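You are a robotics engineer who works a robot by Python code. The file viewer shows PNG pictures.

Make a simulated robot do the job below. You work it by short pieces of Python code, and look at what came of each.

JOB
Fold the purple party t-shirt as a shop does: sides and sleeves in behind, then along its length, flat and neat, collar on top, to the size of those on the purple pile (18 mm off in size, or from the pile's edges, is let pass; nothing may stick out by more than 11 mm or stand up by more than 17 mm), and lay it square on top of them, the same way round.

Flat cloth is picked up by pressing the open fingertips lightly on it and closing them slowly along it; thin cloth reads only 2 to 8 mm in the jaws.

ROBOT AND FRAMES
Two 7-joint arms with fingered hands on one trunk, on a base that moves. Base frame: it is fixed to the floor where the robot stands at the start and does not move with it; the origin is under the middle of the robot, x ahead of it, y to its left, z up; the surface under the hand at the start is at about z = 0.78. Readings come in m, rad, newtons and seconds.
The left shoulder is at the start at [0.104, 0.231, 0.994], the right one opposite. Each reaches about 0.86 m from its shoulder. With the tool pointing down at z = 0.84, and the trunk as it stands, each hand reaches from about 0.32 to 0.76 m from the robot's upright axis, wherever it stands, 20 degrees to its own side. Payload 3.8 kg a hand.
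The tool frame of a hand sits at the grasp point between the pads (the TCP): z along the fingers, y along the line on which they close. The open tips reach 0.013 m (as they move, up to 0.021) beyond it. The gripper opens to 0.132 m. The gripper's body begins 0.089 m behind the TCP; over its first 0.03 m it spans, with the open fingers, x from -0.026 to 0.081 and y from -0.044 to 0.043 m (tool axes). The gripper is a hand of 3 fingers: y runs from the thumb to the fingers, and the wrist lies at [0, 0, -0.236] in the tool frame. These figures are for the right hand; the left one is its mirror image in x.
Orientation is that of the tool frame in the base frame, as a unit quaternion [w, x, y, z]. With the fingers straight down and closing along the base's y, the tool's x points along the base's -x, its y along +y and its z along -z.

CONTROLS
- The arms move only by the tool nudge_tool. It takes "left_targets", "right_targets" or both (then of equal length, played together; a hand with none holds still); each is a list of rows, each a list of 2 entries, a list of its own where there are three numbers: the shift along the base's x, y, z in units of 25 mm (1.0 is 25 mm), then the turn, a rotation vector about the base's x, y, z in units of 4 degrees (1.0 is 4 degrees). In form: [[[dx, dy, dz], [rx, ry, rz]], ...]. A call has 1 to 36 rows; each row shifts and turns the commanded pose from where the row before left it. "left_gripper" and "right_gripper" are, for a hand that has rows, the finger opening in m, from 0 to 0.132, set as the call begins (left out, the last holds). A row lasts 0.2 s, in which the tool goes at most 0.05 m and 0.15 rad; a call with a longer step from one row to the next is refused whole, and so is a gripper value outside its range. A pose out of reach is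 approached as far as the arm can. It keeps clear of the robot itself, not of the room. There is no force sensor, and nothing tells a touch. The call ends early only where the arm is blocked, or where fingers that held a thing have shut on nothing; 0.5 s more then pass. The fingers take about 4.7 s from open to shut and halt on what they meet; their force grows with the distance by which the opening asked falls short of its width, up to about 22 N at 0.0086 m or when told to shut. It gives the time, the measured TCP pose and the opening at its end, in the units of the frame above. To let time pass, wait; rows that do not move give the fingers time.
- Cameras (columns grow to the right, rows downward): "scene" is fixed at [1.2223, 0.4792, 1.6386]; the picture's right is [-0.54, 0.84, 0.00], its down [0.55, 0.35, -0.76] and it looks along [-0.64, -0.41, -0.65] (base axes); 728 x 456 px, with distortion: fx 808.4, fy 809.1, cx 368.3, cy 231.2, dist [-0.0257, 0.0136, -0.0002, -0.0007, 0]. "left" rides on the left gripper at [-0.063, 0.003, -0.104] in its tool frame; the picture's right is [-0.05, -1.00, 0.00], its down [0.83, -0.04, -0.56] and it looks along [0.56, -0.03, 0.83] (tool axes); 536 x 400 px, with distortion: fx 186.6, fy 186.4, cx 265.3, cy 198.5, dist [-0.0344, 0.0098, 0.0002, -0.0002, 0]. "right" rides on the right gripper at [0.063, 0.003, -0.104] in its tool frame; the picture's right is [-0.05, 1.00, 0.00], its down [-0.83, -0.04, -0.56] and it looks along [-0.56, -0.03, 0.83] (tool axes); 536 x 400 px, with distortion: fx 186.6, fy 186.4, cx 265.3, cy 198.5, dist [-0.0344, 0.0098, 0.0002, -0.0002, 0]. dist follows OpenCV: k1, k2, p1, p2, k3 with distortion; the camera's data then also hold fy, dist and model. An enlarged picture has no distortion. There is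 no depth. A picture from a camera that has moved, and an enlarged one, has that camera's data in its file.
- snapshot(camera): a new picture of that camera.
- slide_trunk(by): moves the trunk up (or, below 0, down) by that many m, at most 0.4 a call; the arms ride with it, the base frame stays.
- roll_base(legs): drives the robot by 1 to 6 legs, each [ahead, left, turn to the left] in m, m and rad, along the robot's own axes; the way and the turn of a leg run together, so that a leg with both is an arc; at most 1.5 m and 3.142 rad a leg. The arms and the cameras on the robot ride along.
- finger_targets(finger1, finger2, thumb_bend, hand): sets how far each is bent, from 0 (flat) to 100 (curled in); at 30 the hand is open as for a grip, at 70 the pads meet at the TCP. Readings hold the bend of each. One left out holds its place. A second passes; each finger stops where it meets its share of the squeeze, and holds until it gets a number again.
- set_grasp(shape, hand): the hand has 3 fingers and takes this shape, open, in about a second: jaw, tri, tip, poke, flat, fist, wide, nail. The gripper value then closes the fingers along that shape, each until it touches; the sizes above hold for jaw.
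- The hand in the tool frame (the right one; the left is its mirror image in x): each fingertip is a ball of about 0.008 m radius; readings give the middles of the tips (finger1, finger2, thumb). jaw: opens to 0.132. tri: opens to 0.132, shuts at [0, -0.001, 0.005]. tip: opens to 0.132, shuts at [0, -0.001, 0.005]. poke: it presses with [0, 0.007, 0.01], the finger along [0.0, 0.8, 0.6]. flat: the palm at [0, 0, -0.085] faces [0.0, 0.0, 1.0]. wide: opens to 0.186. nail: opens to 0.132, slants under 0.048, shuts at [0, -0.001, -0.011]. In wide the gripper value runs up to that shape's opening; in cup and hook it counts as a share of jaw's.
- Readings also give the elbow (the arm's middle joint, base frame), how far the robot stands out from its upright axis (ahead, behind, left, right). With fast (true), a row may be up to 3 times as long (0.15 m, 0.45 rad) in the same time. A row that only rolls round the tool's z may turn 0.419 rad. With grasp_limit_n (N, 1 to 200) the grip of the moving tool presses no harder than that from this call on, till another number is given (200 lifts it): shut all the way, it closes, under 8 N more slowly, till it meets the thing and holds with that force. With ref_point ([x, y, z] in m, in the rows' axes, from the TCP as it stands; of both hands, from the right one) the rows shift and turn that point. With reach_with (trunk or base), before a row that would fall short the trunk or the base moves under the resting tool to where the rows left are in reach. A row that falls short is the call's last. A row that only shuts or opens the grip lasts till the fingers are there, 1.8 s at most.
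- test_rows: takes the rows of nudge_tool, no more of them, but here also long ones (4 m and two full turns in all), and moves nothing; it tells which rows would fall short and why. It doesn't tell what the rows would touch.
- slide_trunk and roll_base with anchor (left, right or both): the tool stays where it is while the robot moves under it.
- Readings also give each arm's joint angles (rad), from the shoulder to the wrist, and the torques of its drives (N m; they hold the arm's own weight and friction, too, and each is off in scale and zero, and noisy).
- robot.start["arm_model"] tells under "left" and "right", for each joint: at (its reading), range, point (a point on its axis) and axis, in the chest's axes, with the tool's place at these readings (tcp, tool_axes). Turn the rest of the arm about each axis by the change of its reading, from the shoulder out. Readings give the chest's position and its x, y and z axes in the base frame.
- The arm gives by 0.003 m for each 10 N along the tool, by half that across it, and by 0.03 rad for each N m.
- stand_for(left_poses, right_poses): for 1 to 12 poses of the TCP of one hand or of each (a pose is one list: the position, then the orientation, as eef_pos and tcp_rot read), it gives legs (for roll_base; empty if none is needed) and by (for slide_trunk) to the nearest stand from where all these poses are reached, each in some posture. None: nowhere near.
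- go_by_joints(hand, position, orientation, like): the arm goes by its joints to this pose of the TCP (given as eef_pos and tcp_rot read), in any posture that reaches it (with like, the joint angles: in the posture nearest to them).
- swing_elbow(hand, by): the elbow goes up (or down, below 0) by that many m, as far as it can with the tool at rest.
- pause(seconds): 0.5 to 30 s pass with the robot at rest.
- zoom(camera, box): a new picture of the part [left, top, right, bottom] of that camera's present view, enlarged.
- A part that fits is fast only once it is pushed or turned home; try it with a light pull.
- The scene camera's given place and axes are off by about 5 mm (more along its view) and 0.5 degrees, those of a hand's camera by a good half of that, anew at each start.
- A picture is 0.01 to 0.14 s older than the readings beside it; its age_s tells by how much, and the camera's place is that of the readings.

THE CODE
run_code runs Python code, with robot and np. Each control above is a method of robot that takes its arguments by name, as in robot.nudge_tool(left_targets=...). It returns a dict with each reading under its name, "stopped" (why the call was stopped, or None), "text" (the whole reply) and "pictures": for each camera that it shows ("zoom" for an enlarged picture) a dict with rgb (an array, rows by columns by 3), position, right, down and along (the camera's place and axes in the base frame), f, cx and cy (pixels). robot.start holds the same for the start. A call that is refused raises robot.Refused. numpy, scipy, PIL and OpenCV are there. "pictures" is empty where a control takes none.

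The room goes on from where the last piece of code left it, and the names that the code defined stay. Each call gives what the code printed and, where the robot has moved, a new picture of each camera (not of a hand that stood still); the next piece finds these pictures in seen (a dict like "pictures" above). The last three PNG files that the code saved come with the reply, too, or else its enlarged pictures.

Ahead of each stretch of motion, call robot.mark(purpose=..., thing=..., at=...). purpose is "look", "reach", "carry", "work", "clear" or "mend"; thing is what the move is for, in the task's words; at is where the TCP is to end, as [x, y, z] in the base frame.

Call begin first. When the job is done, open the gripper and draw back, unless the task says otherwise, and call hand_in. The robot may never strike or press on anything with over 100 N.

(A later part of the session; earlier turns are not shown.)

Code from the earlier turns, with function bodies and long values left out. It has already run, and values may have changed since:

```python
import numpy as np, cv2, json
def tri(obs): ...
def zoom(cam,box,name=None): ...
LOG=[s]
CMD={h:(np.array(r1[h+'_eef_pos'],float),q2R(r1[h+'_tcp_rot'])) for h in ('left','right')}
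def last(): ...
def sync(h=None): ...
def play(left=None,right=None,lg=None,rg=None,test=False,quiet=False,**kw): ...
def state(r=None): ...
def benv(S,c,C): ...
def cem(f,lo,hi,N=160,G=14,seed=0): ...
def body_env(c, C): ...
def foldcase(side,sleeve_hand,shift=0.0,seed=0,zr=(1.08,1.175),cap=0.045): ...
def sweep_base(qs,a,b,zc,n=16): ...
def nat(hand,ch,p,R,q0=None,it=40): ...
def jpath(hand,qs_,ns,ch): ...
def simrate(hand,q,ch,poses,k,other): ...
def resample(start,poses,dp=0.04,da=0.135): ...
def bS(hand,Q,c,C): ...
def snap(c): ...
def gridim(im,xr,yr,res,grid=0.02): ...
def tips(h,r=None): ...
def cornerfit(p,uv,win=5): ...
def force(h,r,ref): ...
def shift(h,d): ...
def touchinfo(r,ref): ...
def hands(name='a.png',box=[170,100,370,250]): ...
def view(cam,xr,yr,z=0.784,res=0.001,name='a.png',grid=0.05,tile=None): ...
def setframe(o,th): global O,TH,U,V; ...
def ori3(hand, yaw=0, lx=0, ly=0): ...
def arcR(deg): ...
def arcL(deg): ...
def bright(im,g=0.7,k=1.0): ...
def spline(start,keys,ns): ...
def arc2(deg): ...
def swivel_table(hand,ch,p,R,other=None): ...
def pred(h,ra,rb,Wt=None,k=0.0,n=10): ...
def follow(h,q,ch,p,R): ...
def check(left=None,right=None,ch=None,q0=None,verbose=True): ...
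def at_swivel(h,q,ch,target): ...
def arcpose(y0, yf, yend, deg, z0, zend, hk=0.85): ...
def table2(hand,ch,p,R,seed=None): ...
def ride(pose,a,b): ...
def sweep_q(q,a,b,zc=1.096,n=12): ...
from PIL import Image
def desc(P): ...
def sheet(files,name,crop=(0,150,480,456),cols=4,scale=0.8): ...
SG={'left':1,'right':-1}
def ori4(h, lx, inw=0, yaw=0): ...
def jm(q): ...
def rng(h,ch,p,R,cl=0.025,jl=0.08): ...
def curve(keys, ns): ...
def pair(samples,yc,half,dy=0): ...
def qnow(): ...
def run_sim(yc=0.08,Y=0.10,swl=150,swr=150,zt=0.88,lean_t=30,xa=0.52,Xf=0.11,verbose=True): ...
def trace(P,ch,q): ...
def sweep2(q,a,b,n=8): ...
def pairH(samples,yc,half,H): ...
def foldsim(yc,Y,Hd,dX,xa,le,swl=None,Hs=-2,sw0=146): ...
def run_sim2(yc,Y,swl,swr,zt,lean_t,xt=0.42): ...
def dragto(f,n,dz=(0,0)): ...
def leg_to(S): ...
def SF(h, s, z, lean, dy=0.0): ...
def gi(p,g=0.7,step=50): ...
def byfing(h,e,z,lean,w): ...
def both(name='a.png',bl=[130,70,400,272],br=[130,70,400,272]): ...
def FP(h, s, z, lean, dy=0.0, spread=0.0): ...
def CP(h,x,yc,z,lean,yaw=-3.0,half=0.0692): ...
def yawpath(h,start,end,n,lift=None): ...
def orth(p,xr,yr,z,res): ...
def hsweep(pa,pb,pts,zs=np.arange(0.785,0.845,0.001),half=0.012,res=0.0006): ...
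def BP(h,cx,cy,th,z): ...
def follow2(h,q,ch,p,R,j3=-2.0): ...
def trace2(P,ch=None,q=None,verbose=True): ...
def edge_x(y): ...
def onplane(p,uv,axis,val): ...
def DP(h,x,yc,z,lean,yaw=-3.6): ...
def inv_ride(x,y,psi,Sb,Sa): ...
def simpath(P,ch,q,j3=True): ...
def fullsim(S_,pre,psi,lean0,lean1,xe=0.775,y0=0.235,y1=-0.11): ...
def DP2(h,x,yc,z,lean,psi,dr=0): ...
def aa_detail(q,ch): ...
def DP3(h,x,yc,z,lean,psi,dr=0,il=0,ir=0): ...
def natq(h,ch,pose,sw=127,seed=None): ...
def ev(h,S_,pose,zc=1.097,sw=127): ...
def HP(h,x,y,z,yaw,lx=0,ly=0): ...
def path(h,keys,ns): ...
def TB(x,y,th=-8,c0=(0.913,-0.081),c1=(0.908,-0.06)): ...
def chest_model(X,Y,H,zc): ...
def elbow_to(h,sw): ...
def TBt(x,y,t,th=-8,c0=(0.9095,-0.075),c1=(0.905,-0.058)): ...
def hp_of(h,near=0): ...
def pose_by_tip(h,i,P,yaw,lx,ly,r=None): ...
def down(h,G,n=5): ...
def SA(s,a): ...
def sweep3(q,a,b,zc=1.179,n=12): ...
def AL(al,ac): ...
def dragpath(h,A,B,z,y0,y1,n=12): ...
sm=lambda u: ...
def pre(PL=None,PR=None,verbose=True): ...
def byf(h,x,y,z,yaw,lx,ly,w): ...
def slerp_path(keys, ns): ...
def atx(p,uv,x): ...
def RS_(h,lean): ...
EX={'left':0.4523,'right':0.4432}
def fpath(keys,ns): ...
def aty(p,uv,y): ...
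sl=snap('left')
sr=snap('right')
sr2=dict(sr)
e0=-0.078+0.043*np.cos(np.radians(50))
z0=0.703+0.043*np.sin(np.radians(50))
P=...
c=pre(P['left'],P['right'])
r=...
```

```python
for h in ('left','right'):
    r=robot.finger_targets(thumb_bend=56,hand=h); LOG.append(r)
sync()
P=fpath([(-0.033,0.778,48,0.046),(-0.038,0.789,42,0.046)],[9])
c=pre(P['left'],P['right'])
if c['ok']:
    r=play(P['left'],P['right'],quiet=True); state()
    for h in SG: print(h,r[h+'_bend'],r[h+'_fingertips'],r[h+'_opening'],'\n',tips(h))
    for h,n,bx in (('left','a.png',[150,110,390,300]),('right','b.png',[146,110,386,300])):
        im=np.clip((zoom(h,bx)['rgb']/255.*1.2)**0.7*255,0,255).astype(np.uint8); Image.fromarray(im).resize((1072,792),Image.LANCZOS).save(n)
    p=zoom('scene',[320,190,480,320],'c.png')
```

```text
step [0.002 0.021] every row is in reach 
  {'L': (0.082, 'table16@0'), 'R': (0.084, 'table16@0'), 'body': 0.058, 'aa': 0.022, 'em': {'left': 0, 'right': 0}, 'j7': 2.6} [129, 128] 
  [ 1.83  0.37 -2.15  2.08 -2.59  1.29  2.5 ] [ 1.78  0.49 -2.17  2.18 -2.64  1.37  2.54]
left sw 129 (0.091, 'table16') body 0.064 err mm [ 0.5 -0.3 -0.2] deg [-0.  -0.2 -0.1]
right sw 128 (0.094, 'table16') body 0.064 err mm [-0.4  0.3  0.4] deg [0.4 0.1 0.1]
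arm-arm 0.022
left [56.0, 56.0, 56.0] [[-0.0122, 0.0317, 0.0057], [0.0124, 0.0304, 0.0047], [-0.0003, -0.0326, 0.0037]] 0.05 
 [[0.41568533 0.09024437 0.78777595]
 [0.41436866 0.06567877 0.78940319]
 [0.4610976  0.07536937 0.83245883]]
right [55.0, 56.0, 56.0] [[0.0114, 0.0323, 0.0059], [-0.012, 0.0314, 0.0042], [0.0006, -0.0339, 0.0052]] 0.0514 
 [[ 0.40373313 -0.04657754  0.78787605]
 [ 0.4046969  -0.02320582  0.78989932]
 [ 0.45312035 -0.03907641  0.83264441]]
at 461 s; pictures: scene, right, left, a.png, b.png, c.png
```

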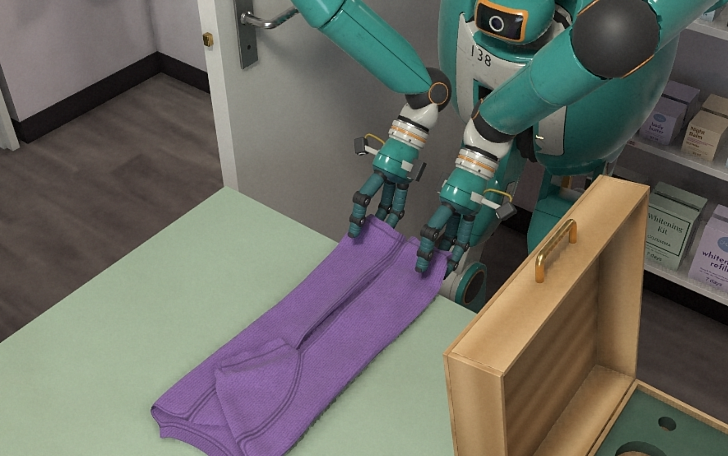

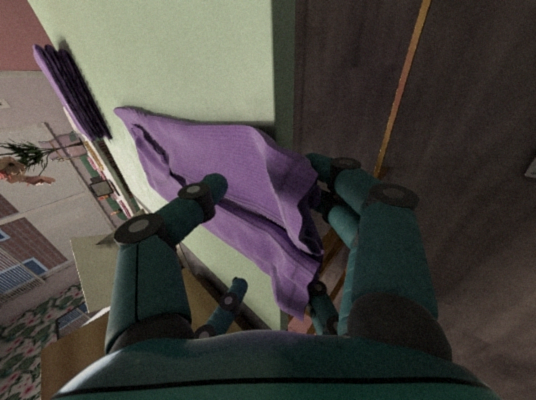

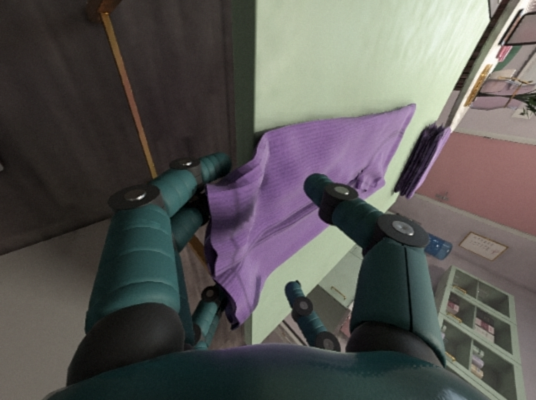

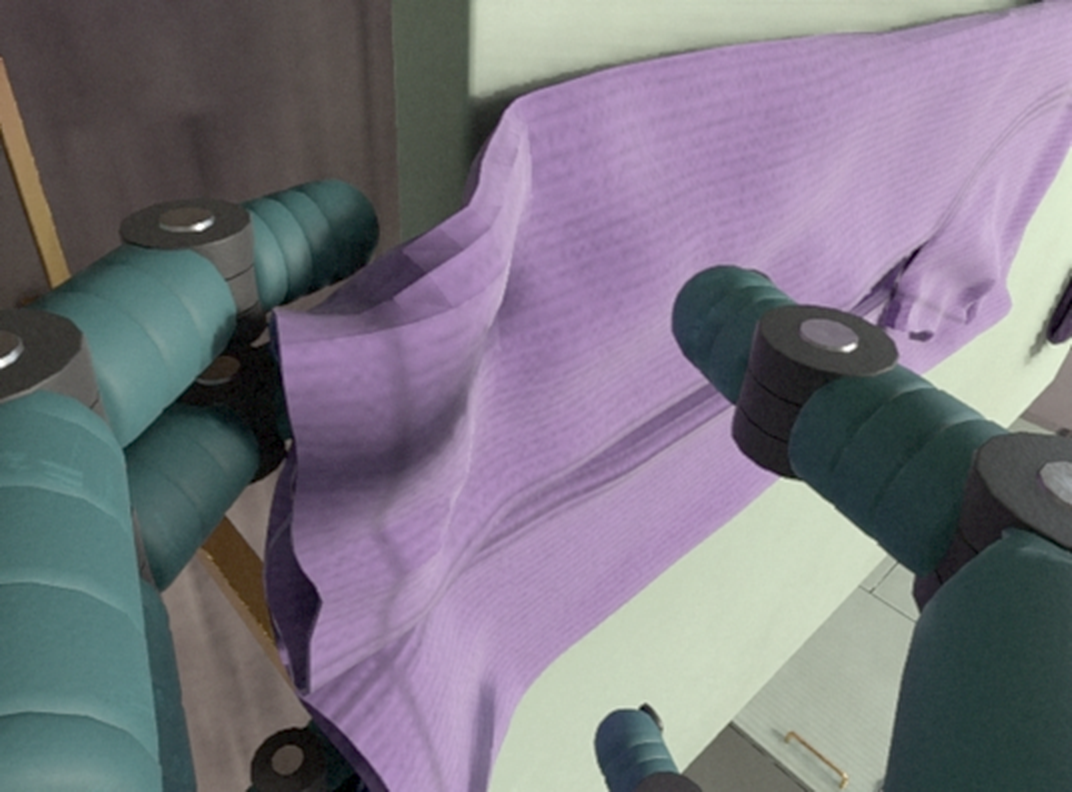

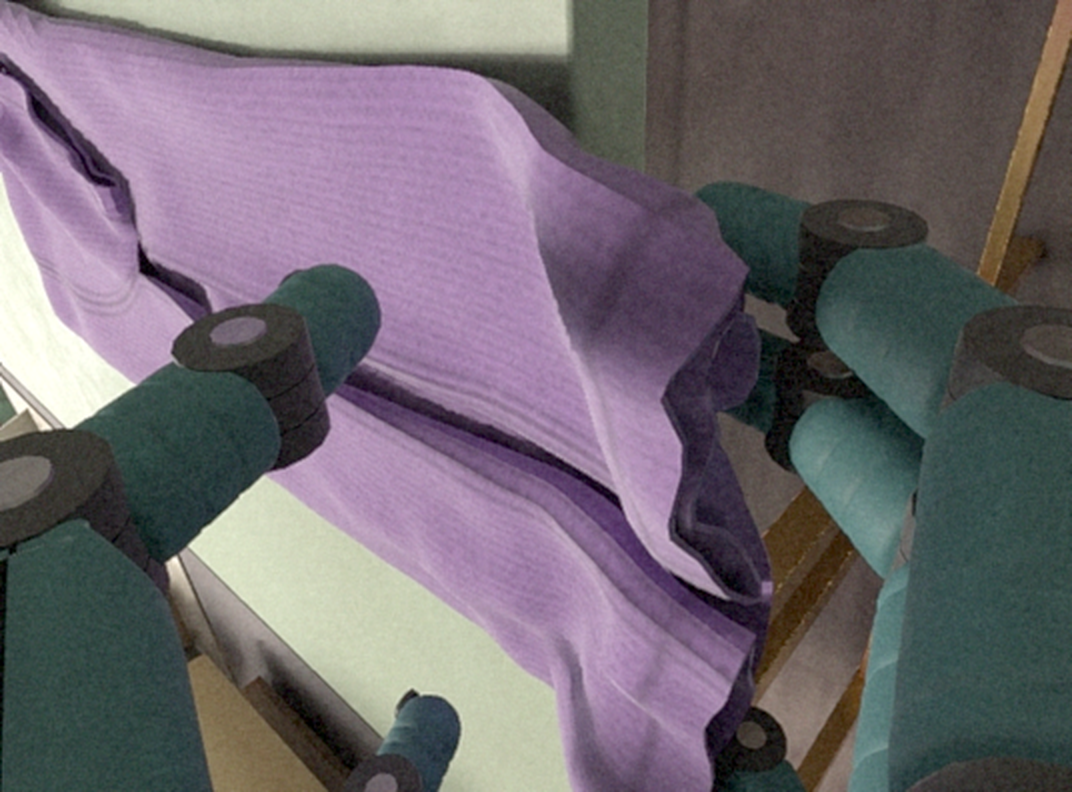

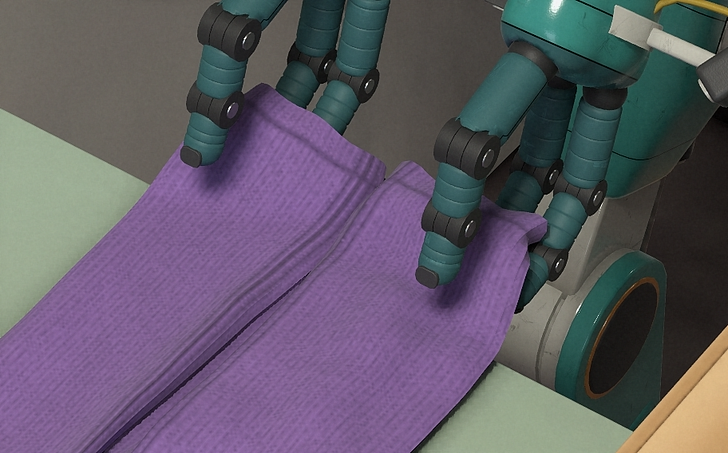

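```python
pl=zoom('left',[150,110,390,300]); pr=zoom('right',[146,110,386,300]); ps=zoom('scene',[320,190,480,320])
pr2=dict(pr); pr2['position']=np.array(pr['position'])-[0,0.011,0]
def T(n,obs):
    X,e=tri(obs); print(n,X.round(4),e,'e',round(X[0]-edge_x(X[1]),4))
h2=lambda uv:np.array(uv)/2
T('L finger joint check',[(pl,h2((187,220))),(ps,(557,265))])
T('+y corner',[(pl,h2((275,312))),(ps,(547,225))])
T('R flap peak',[(pl,h2((320,600))),(ps,(412,161)),(pr2,h2((752,635)))])
T('-y top peak',[(pr2,h2((665,402))),(ps,(266,84))])
T('L seam corner',[(pr2,h2((765,597))),(ps,(385,168))])
for y in (-0.075,-0.065,-0.055,-0.045): print(y,[ (aty(pr,h2(uv),y)-[EX['right'],0,0]).round(3) for uv in [(745,272),(757,360),(720,410)]])
```

```text
L finger joint check [0.3957 0.1023 0.792 ] [0.0013, 0.0013] e -0.0558
+y corner [0.3963 0.0969 0.8129] [0.0005, 0.0005] e -0.0548
R flap peak [0.3923 0.0234 0.8006] [0.0073, 0.0089, 0.0057] e -0.0541
-y top peak [ 0.393  -0.0501  0.8232] [0.0005, 0.0005] e -0.0488
L seam corner [0.3888 0.0095 0.7966] [0.0022, 0.0022] e -0.0568
-0.075 [array([-0.075, -0.075,  0.852]), array([-0.08 , -0.075,  0.86 ]), array([-0.081, -0.075,  0.865])]
-0.065 [array([-0.065, -0.065,  0.833]), array([-0.073, -0.065,  0.846]), array([-0.074, -0.065,  0.852])]
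-0.055 [array([-0.055, -0.055,  0.814]), array([-0.066, -0.055,  0.831]), array([-0.067, -0.055,  0.84 ])]
-0.045 [array([-0.045, -0.045,  0.795]), array([-0.059, -0.045,  0.816]), array([-0.06 , -0.045,  0.828])]
at 461 s; pictures: 1545_zoom.png, 1546_zoom.png, 1547_zoom.png
```

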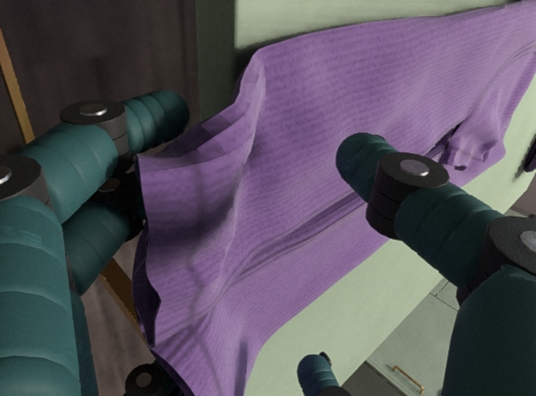

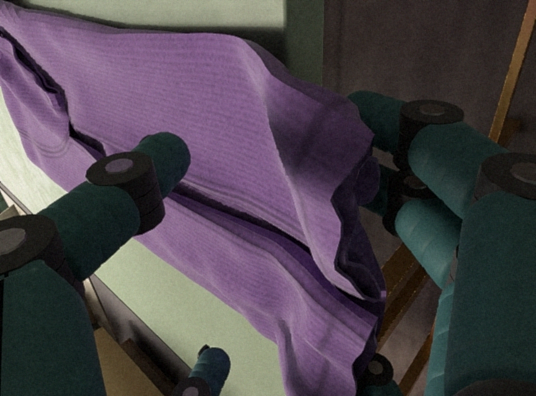

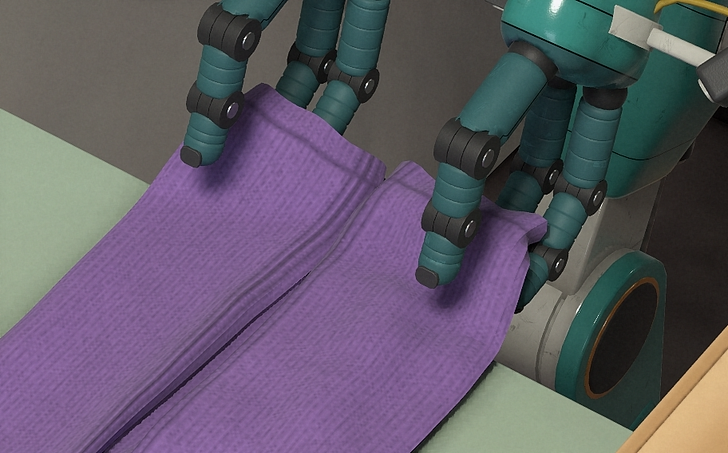

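```python
P=fpath([(-0.038,0.789,42,0.046),(-0.035,0.792,42,0.024),(-0.031,0.797,42,0.002),(-0.031,0.797,42,0.002)],[5,5,3])
c=pre(P['left'],P['right'])
if c['ok']:
    r=play(P['left'],P['right'],lg=0,rg=0,quiet=True,grasp_limit_n=12); state()
    for h in SG: print(h,r[h+'_bend'],r[h+'_fingertips'],r[h+'_opening'],r[h+'_eef_pos'])
    for h,n,bx in (('left','a.png',[150,110,390,300]),('right','b.png',[146,110,386,300])):
        im=np.clip((zoom(h,bx)['rgb']/255.*1.2)**0.7*255,0,255).astype(np.uint8); Image.fromarray(im).resize((1072,792),Image.LANCZOS).save(n)
    p=zoom('scene',[320,190,480,320],'c.png')
```

```text
step [0.002 0.   ] every row is in reach 
  {'L': (0.091, 'table16@0'), 'R': (0.092, 'table16@1'), 'body': 0.057, 'aa': 0.022, 'em': {'left': 0, 'right': 0}, 'j7': 2.56} [129, 127] 
  [ 1.81  0.35 -2.16  2.09 -2.6   1.32  2.53] [ 1.76  0.46 -2.18  2.18 -2.65  1.39  2.56]
left sw 128 (0.092, 'table16') body 0.056 err mm [-0.1  0.1  0.1] deg [-0.  -0.3 -0. ]
right sw 127 (0.094, 'table16') body 0.058 err mm [-0.2  0.6  0.4] deg [0.4 0.1 0.1]
arm-arm 0.022
left [71.0, 71.0, 70.0] [[-0.0121, 0.0042, 0.0061], [0.012, 0.0051, 0.0059], [0.0006, -0.0086, 0.0047]] 0.0 [0.4246, 0.0778, 0.8068]
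right [70.0, 70.0, 70.0] [[0.0119, 0.0066, 0.007], [-0.012, 0.0068, 0.0057], [-0.0001, -0.0084, 0.0052]] 0.0 [0.4154, -0.0357, 0.8071]
at 464 s; pictures: scene, right, left, a.png, b.png, c.png
```

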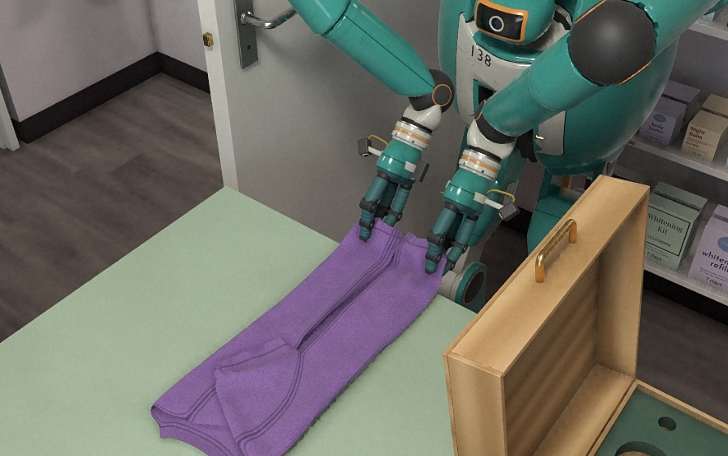

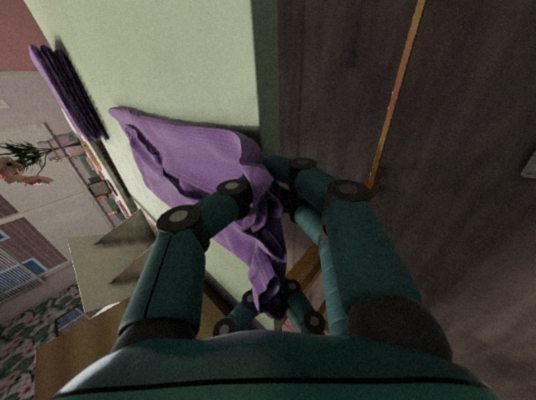

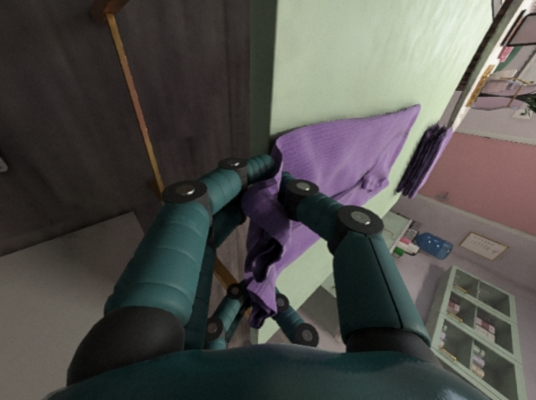

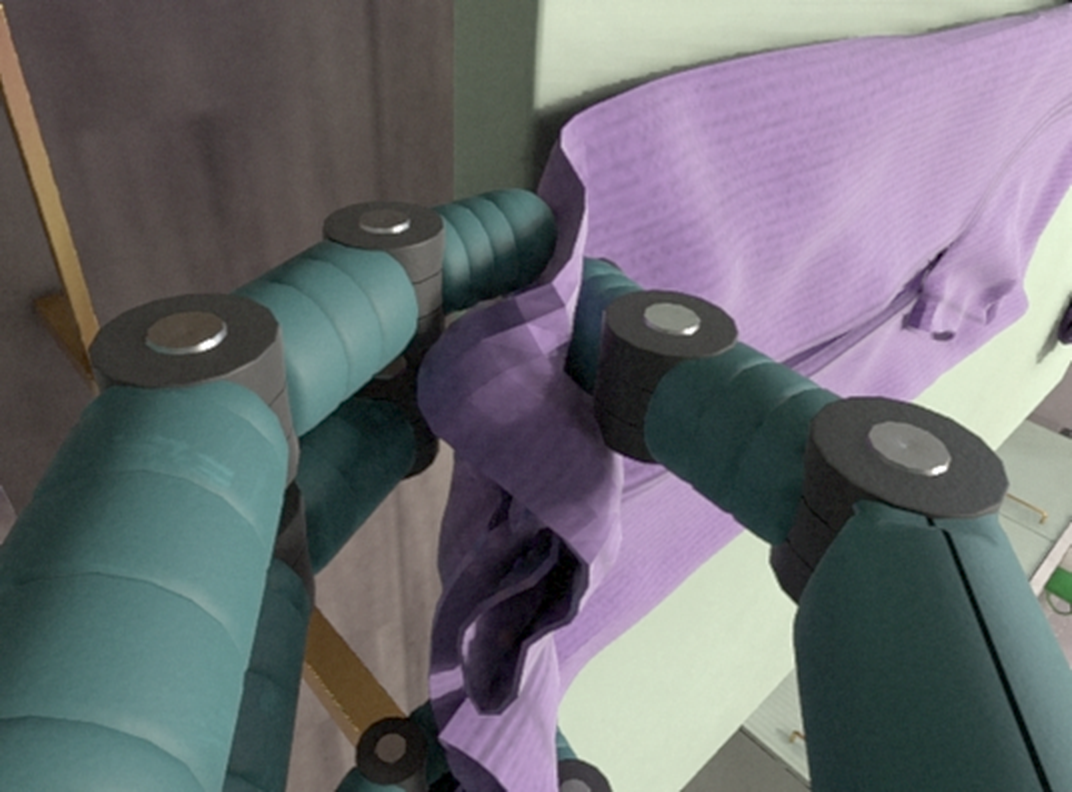

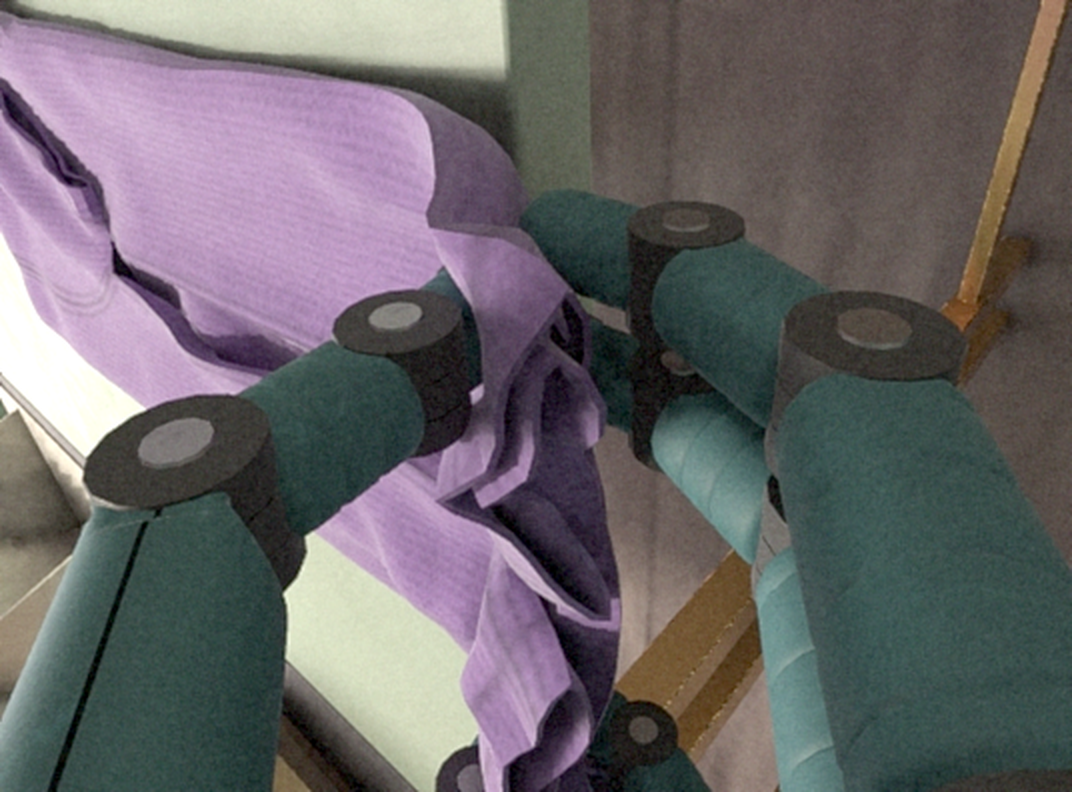

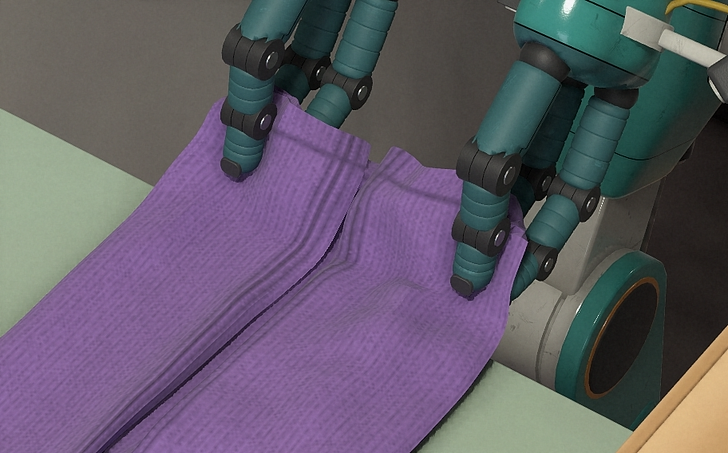

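```python
pl_,pr_=CMD['left'][0],CMD['right'][0]; ctr=(pl_+pr_)/2; d=pl_-pr_; print(ctr,d,np.degrees(np.arctan2(-d[0],d[1])))
HALF=np.linalg.norm(d[:2])/2
def cpath(keys,ns):
    K=curve(keys,ns); return {h:[CP(h,*k) for k in K] for h in SG}
P=cpath([(ctr[0],ctr[1],ctr[2],42,-3.6,HALF),(0.408,0.022,0.865,33,-3.6,HALF+0.002),(0.372,0.024,0.945,20,-3.6,HALF+0.003),(0.358,0.025,0.970,15,-3.6,HALF+0.003)],[6,6,4])
print([np.round(P[h][0][0]-CMD[h][0],4) for h in SG])
c=pre(P['left'],P['right'])
if c['ok'] and c['clr']>0.02 and c['body']>0.025:
    robot.mark(purpose='work',thing='purple t-shirt (length fold)',at=[0.358,0.025,0.97])
    r=play(P['left'],P['right'],quiet=True); state()
    o=view('scene',(0.30,0.90),(-0.2,0.25),z=0.786,res=0.0006,name='b.png')
    p=zoom('scene',[200,110,520,420],'c.png')
```

```text
[0.42014723 0.02073662 0.8067379 ] [0.0091 0.114  0.    ] -4.563933152563037
[array([-0.0014,  0.0006,  0.0082]), array([ 0.0004, -0.0003,  0.0082])]
step [0.017 0.042] every row is in reach 
  {'L': (0.099, 'table16@0'), 'R': (0.032, 'door6@15'), 'body': 0.057, 'aa': 0.023, 'em': {'left': 0, 'right': 0}, 'j7': 2.54} [129, 128] 
  [ 2.24  0.73 -1.89  2.26 -1.61  0.99  1.9 ] [ 2.22  0.86 -1.92  2.36 -1.66  1.02  1.97]
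left sw 130 (0.181, 'lid17') body 0.082 err mm [-0.1 -0.4 -0.3] deg [-0.4 -0.3  0. ]
right sw 128 (0.032, 'door6') body 0.086 err mm [-0.1  0.8  0.7] deg [0.1 0.2 0.1]
arm-arm 0.028
at 468 s; pictures: scene, right, left, b.png, c.png
```

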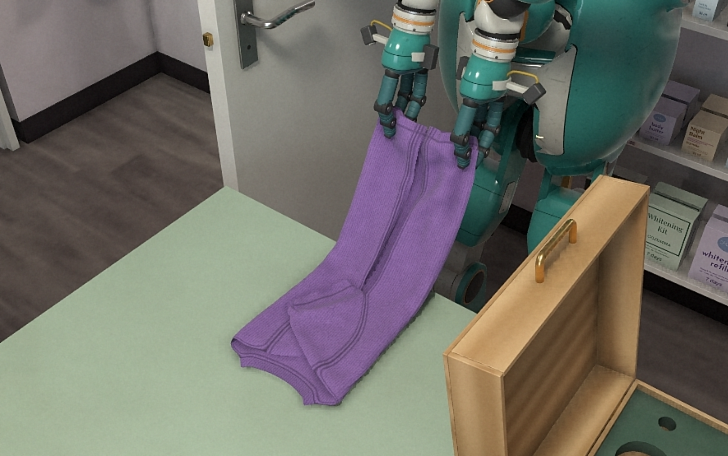

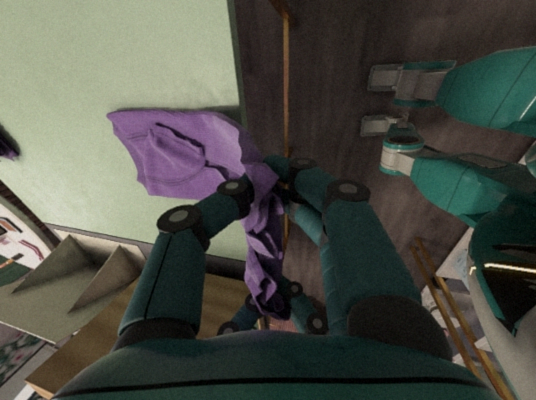

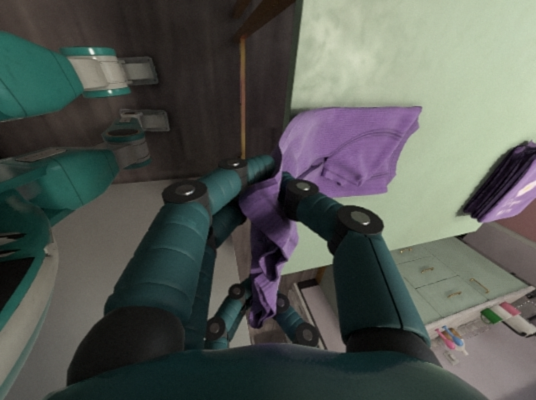

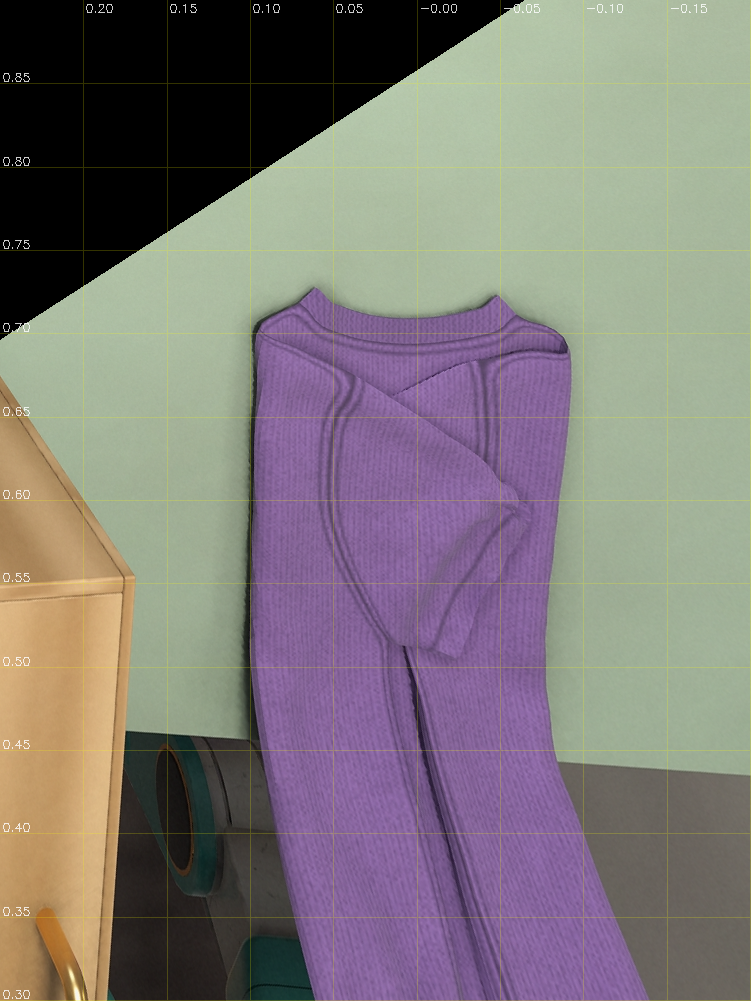

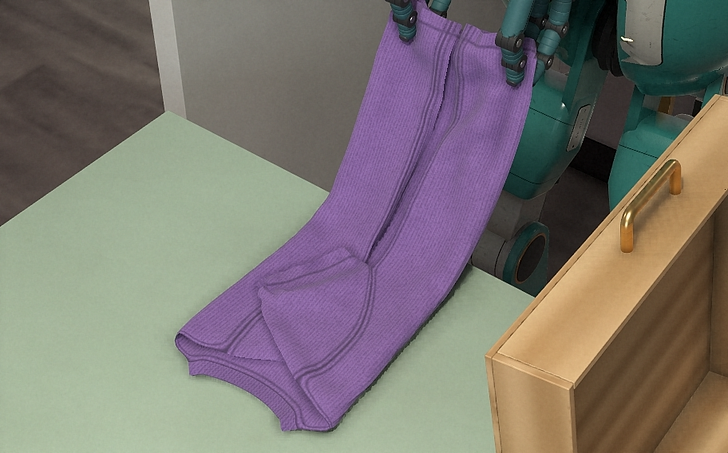

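```python
o=view('left',(0.42,0.80),(-0.14,0.16),z=0.786,res=0.0005,name='a.png')
o=view('right',(0.42,0.80),(-0.14,0.16),z=0.786,res=0.0005,name='b.png')
a=last()['robot x, y, heading']; print(a)
for b in [(0.155,0.049,-0.022),(0.17,0.049,-0.022)]:
    print(b,sweep3(qnow(),a,b))
    for x,z,l in [(0.675,0.817,-15),(0.68,0.817,-22),(0.71,0.84,-10)]:
        print('  ',x,l,ev('left',(b[0],b[1],-1.26),CP('left',x,0.01,z,l,-3,0.06),1.179,135),'|',ev('right',(b[0],b[1],-1.26),CP('right',x,0.01,z,l,-3,0.06),1.179,130))
```

```text
[0.0186, 0.0563, -0.022]
(0.155, 0.049, -0.022) {'left': (0.137, 'lid17'), 'right': (0.033, 'door6')}
   0.675 -15 0.053lid5 b0.08 j4 0.53 sw134 | 0.092table16 b0.11 j4 0.81 sw129
   0.68 -22 X | X
   0.71 -10 0.063lid5 b0.07 j4 0.35 sw134 | 0.100door0 b0.11 j4 0.72 sw129
(0.17, 0.049, -0.022) {'left': (0.136, 'lid17'), 'right': (0.033, 'door6')}
   0.675 -15 0.052lid5 b0.09 j4 0.73 sw134 | 0.092table16 b0.12 j4 0.95 sw129
   0.68 -22 X | 0.088table16 b0.10 j4 0.58 sw129
   0.71 -10 0.059lid5 b0.09 j4 0.64 sw134 | 0.101door0 b0.12 j4 0.87 sw129
at 468 s; pictures: a.png, b.png
```

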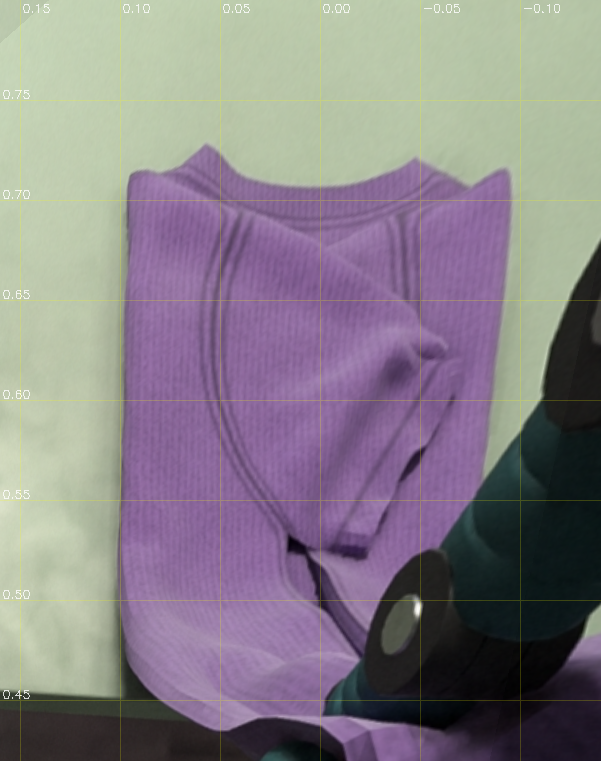

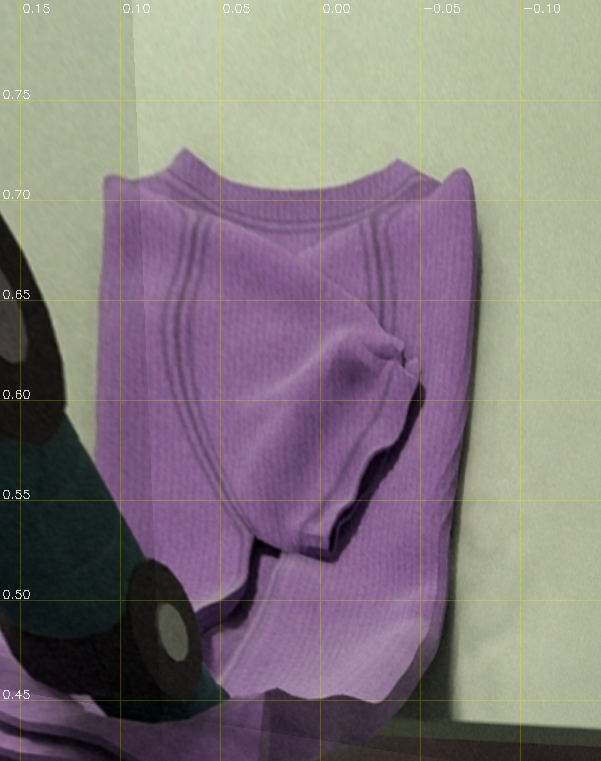

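```python
b=(0.175,0.050,-0.022)
robot.mark(purpose='work',thing='purple t-shirt (length fold)',at=[0.675,0.01,0.817])
r=robot.roll_base(legs=[leg_to(b)]); LOG.append(r); sync(); print(r['stopped'],r['robot x, y, heading'],r['left_eef_pos'],r['right_eef_pos']); state()
pl_,pr_=CMD['left'][0],CMD['right'][0]; ctr=(pl_+pr_)/2; d=pl_-pr_; yw=np.degrees(np.arctan2(-d[0],d[1])); HALF=np.linalg.norm(d[:2])/2; print(ctr,yw,HALF)
P=cpath([(ctr[0],ctr[1],ctr[2],15,yw,HALF),(0.560,0.016,0.955,2,-3,0.0595),(0.615,0.013,0.912,-8,-3,0.0595)],[5,5])
c=pre(P['left'],P['right'])
if c['ok'] and c['clr']>0.02 and c['body']>0.025:
    r=play(P['left'],P['right'],quiet=True); state()
    o=view('scene',(0.40,0.80),(-0.15,0.2),z=0.786,res=0.0005,name='b.png')
    p=zoom('scene',[200,180,480,420],'c.png')
    o=view('left',(0.42,0.80),(-0.14,0.16),z=0.786,res=0.0005,name='a.png')
```

```text
None [0.1693, 0.0458, -0.018] [0.5138, 0.0794, 0.9705] [0.5059, -0.0399, 0.9711]
left sw 130 (0.135, 'lid17') body 0.081 err mm [0. 0. 0.] deg [0. 0. 0.]
right sw 128 (0.062, 'door4') body 0.085 err mm [0. 0. 0.] deg [0. 0. 0.]
arm-arm 0.028
[0.50985 0.01975 0.9708 ] -3.7885732093968065 0.05978064067906934
step [0.016 0.056] every row is in reach 
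  {'L': (0.071, 'lidhandle8@9'), 'R': (0.056, 'door4@2'), 'body': 0.104, 'aa': 0.027, 'em': {'left': 0, 'right': 0}, 'j7': 1.85} [121, 122] 
  [ 1.91  0.59 -1.83  1.49 -1.1   1.18  1.07] [ 1.91  0.74 -1.87  1.61 -1.13  1.14  1.09]
left sw 120 (0.068, 'lidhandle8') body 0.141 err mm [ 0.4 -0.4  0.4] deg [-0.1  0.   0. ]
right sw 122 (0.077, 'door4') body 0.16 err mm [0.7 0.4 0. ] deg [0.2 0.  0.1]
arm-arm 0.026
at 473 s; pictures: scene, right, left, b.png, c.png, a.png
```

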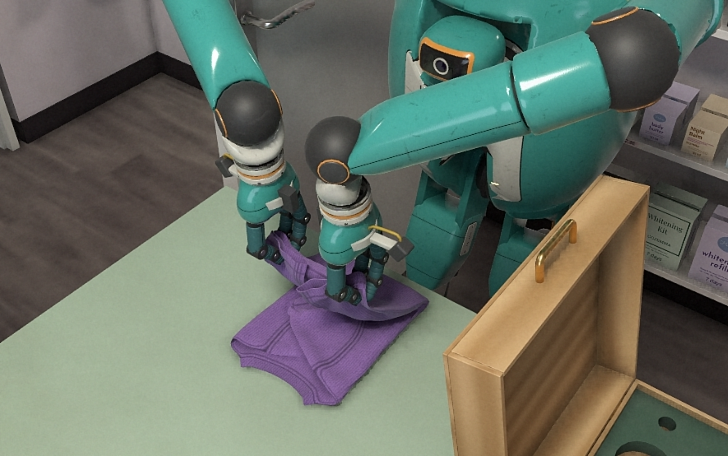

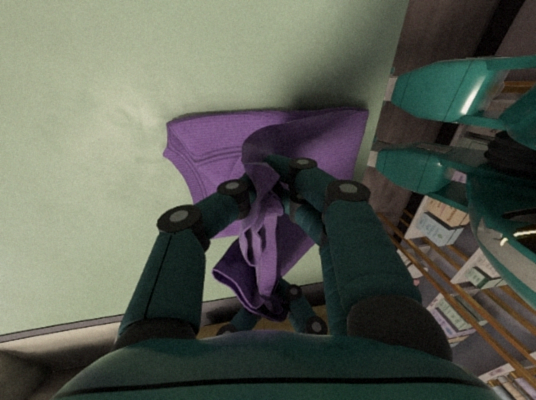

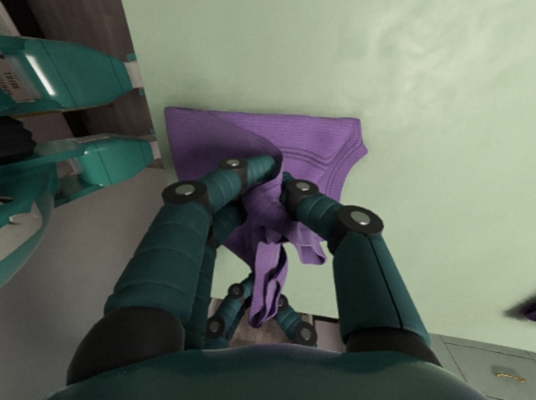

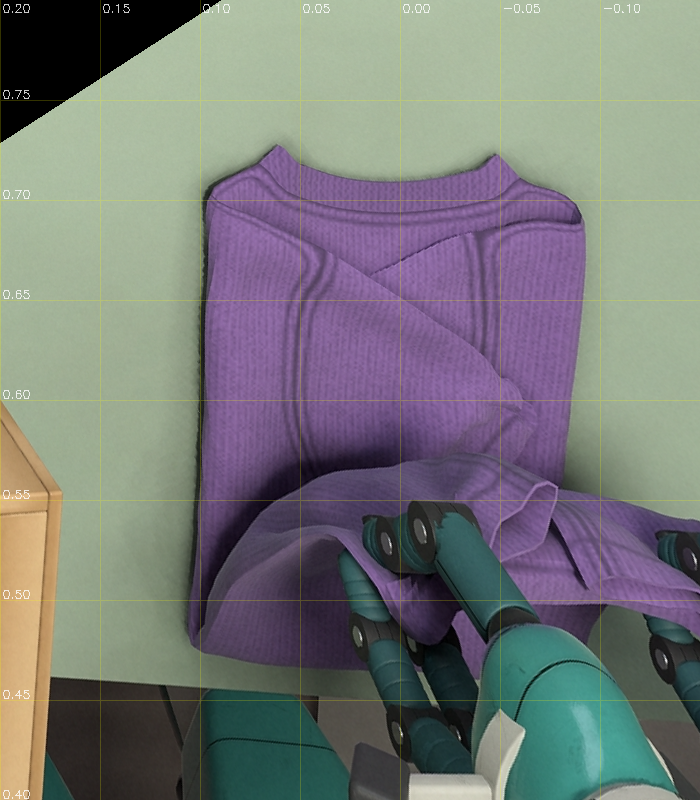

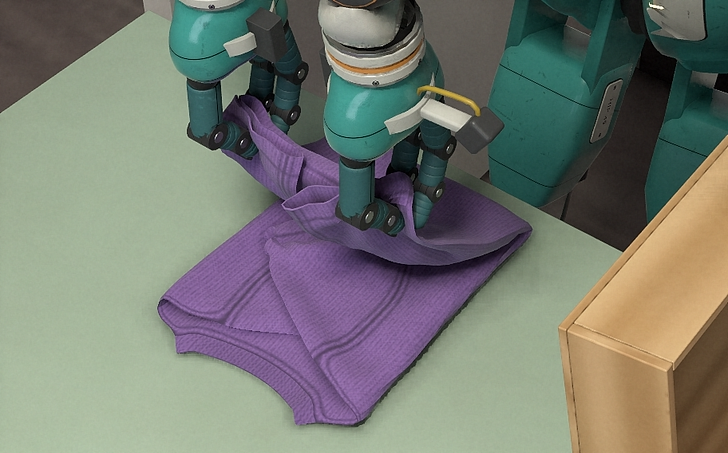

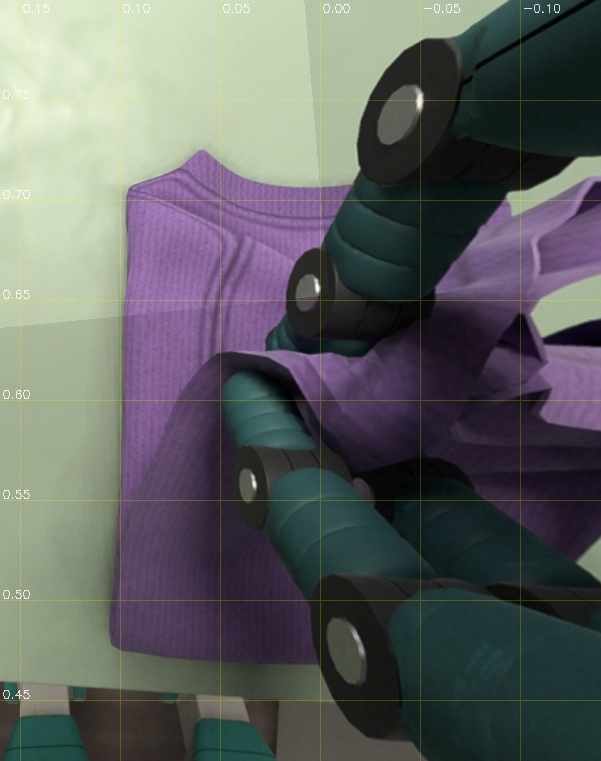

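```python
P=cpath([(0.615,0.013,0.912,-8,-3,0.0595),(0.646,0.0115,0.903,-11,-3,0.0595),(0.669,0.010,0.860,-14,-3,0.059),(0.677,0.0095,0.822,-15,-3,0.059)],[3,4,4])
c=pre(P['left'],P['right'])
if c['ok'] and c['clr']>0.015 and c['body']>0.025:
    r=play(P['left'],P['right'],quiet=True); state()
    o=view('scene',(0.40,0.80),(-0.15,0.2),z=0.79,res=0.0005,name='b.png')
    p=zoom('scene',[200,220,460,420],'c.png')
    o=view('left',(0.42,0.80),(-0.14,0.16),z=0.786,res=0.0005,name='a.png')
```

```text
step [0.014 0.019] every row is in reach 
  {'L': (0.029, 'lid6@10'), 'R': (0.08, 'door3@0'), 'body': 0.098, 'aa': 0.026, 'em': {'left': 0, 'right': 0}, 'j7': 1.04} [117, 120] 
  [ 1.66  0.29 -1.8   0.79 -1.05  1.36  0.68] [ 1.67  0.48 -1.84  1.   -1.04  1.28  0.73]
left sw 117 (0.028, 'lid6') body 0.098 err mm [ 0.9  0.2 -0.2] deg [ 0.  -0.3  0.1]
right sw 119 (0.098, 'table16') body 0.127 err mm [ 0.5 -0.2  0. ] deg [-0.2 -0.2  0.1]
arm-arm 0.025
at 477 s; pictures: scene, right, left, b.png, c.png, a.png
```

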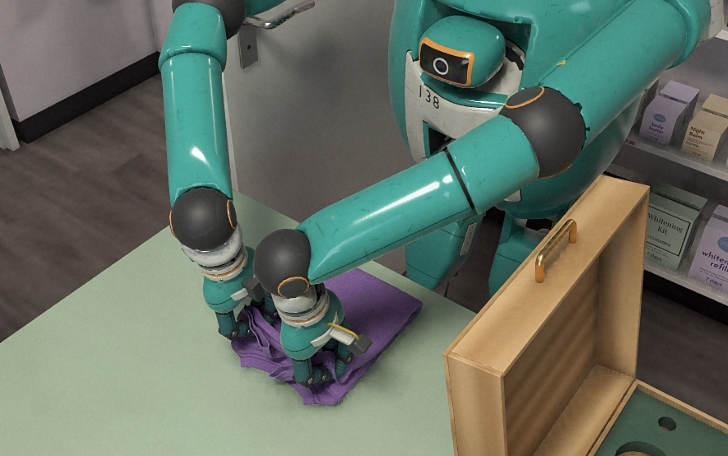

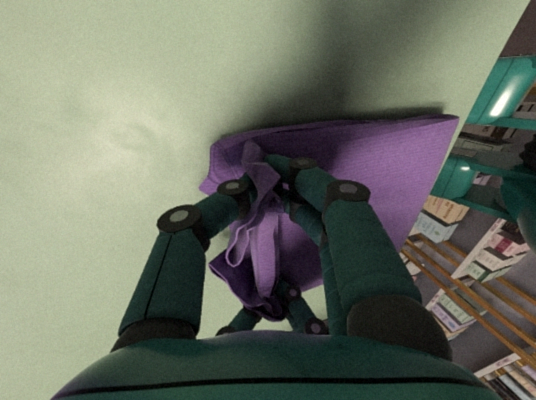

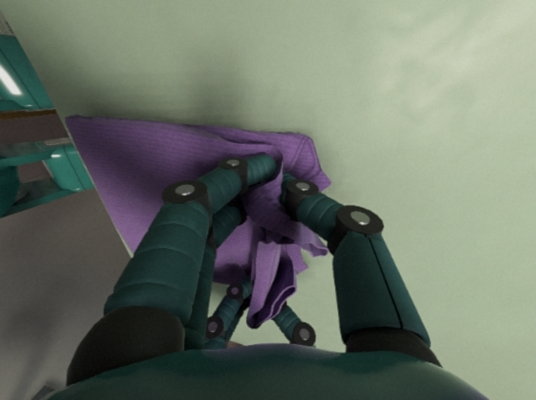

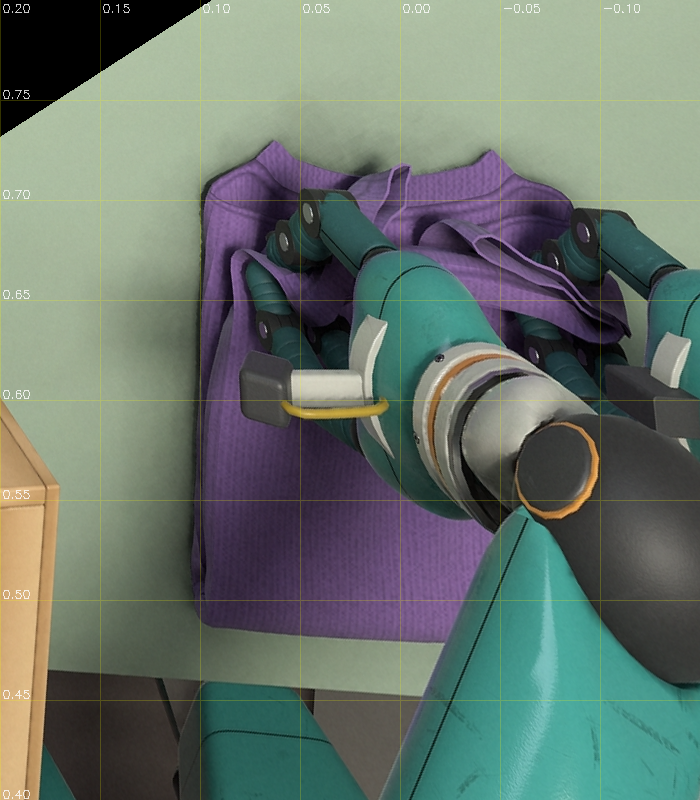

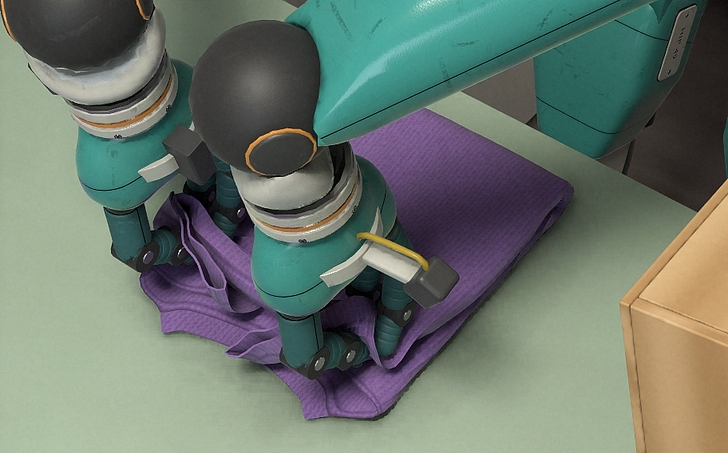

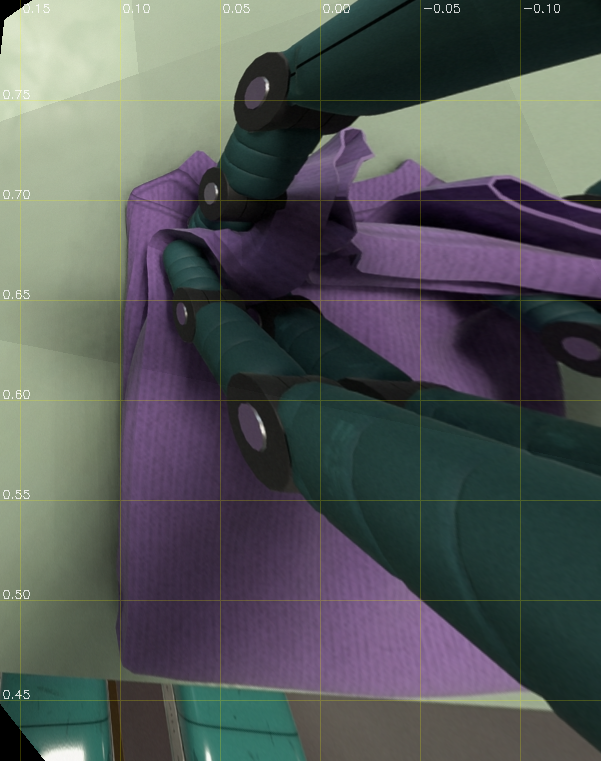

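```python
def FP(h,xf,yc,zf,lean,w,yaw=-3,half=0.059):
    p,R=CP(h,xf,yc,zf,lean,yaw,half); return (p-R.apply([0,w/2+0.008,0.005]),R)
f0=np.mean([CMD[h][0]+CMD[h][1].apply([0,0.008,0.005]) for h in SG],axis=0); print(f0)
K=curve([(f0[0],f0[1],f0[2],-15,0),(0.669,0.010,0.819,-6,0.022),(0.678,0.0095,0.823,0,0.040),(0.700,0.0085,0.826,4,0.060),(0.712,0.008,0.846,6,0.060),(0.708,0.008,0.885,6,0.060)],[5,3,4,3,3])
P={h:[FP(h,*k) for k in K] for h in SG}
print([np.round(P[h][0][0]-CMD[h][0],4) for h in SG]); print([ (p+R.apply([0,-k[4]/2-0.009,0.004])).round(3)[[0,2]] for (p,R),k in zip(P['left'],K)])
c=pre(P['left'],P['right'])
if c['ok'] and c['clr']>0.015 and c['body']>0.025:
    robot.mark(purpose='clear',thing='purple t-shirt hem',at=list((P['left'][-1][0]+P['right'][-1][0])/2))
    r=play(P['left'],P['right'],lg=0.06,rg=0.06,quiet=True); state()
    o=view('scene',(0.40,0.80),(-0.15,0.2),z=0.79,res=0.0005,name='b.png')
    p=zoom('scene',[200,220,460,420],'c.png')
    o=view('left',(0.42,0.80),(-0.14,0.16),z=0.795,res=0.0005,name='a.png')
```

```text
[0.66799086 0.00997215 0.81924092]
[array([ 0.0017, -0.0001, -0.0003]), array([ 0.0017, -0.0001, -0.0003])]
[array([0.691, 0.815]), array([0.696, 0.815]), array([0.7  , 0.815]), array([0.705, 0.815]), array([0.711, 0.816]), array([0.718, 0.818]), array([0.728, 0.821]), array([0.738, 0.824]), array([0.749, 0.826]), array([0.761, 0.828]), array([0.772, 0.83 ]), array([0.78 , 0.832]), array([0.785, 0.837]), array([0.789, 0.846]), array([0.791, 0.855]), array([0.791, 0.865]), array([0.79 , 0.879]), array([0.787, 0.894])]
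step [0.016 0.038] every row is in reach 
  {'L': (0.024, 'lidhandle6@3'), 'R': (0.097, 'door3@17'), 'body': 0.101, 'aa': 0.026, 'em': {'left': 0, 'right': 0}, 'j7': 0.94} [122, 124] 
  [ 1.84  0.44 -1.84  1.06 -1.23  1.11  0.88] [ 1.85  0.6  -1.89  1.22 -1.25  1.06  0.93]
left sw 123 (0.059, 'lidhandle6') body 0.118 err mm [ 0.5 -0.1 -0.4] deg [0.1 0.2 0.2]
right sw 124 (0.098, 'door3') body 0.142 err mm [-0.2 -0.1 -0.4] deg [-0.2  0.2 -0.1]
arm-arm 0.024
at 485 s; pictures: scene, right, left, b.png, c.png, a.png
```

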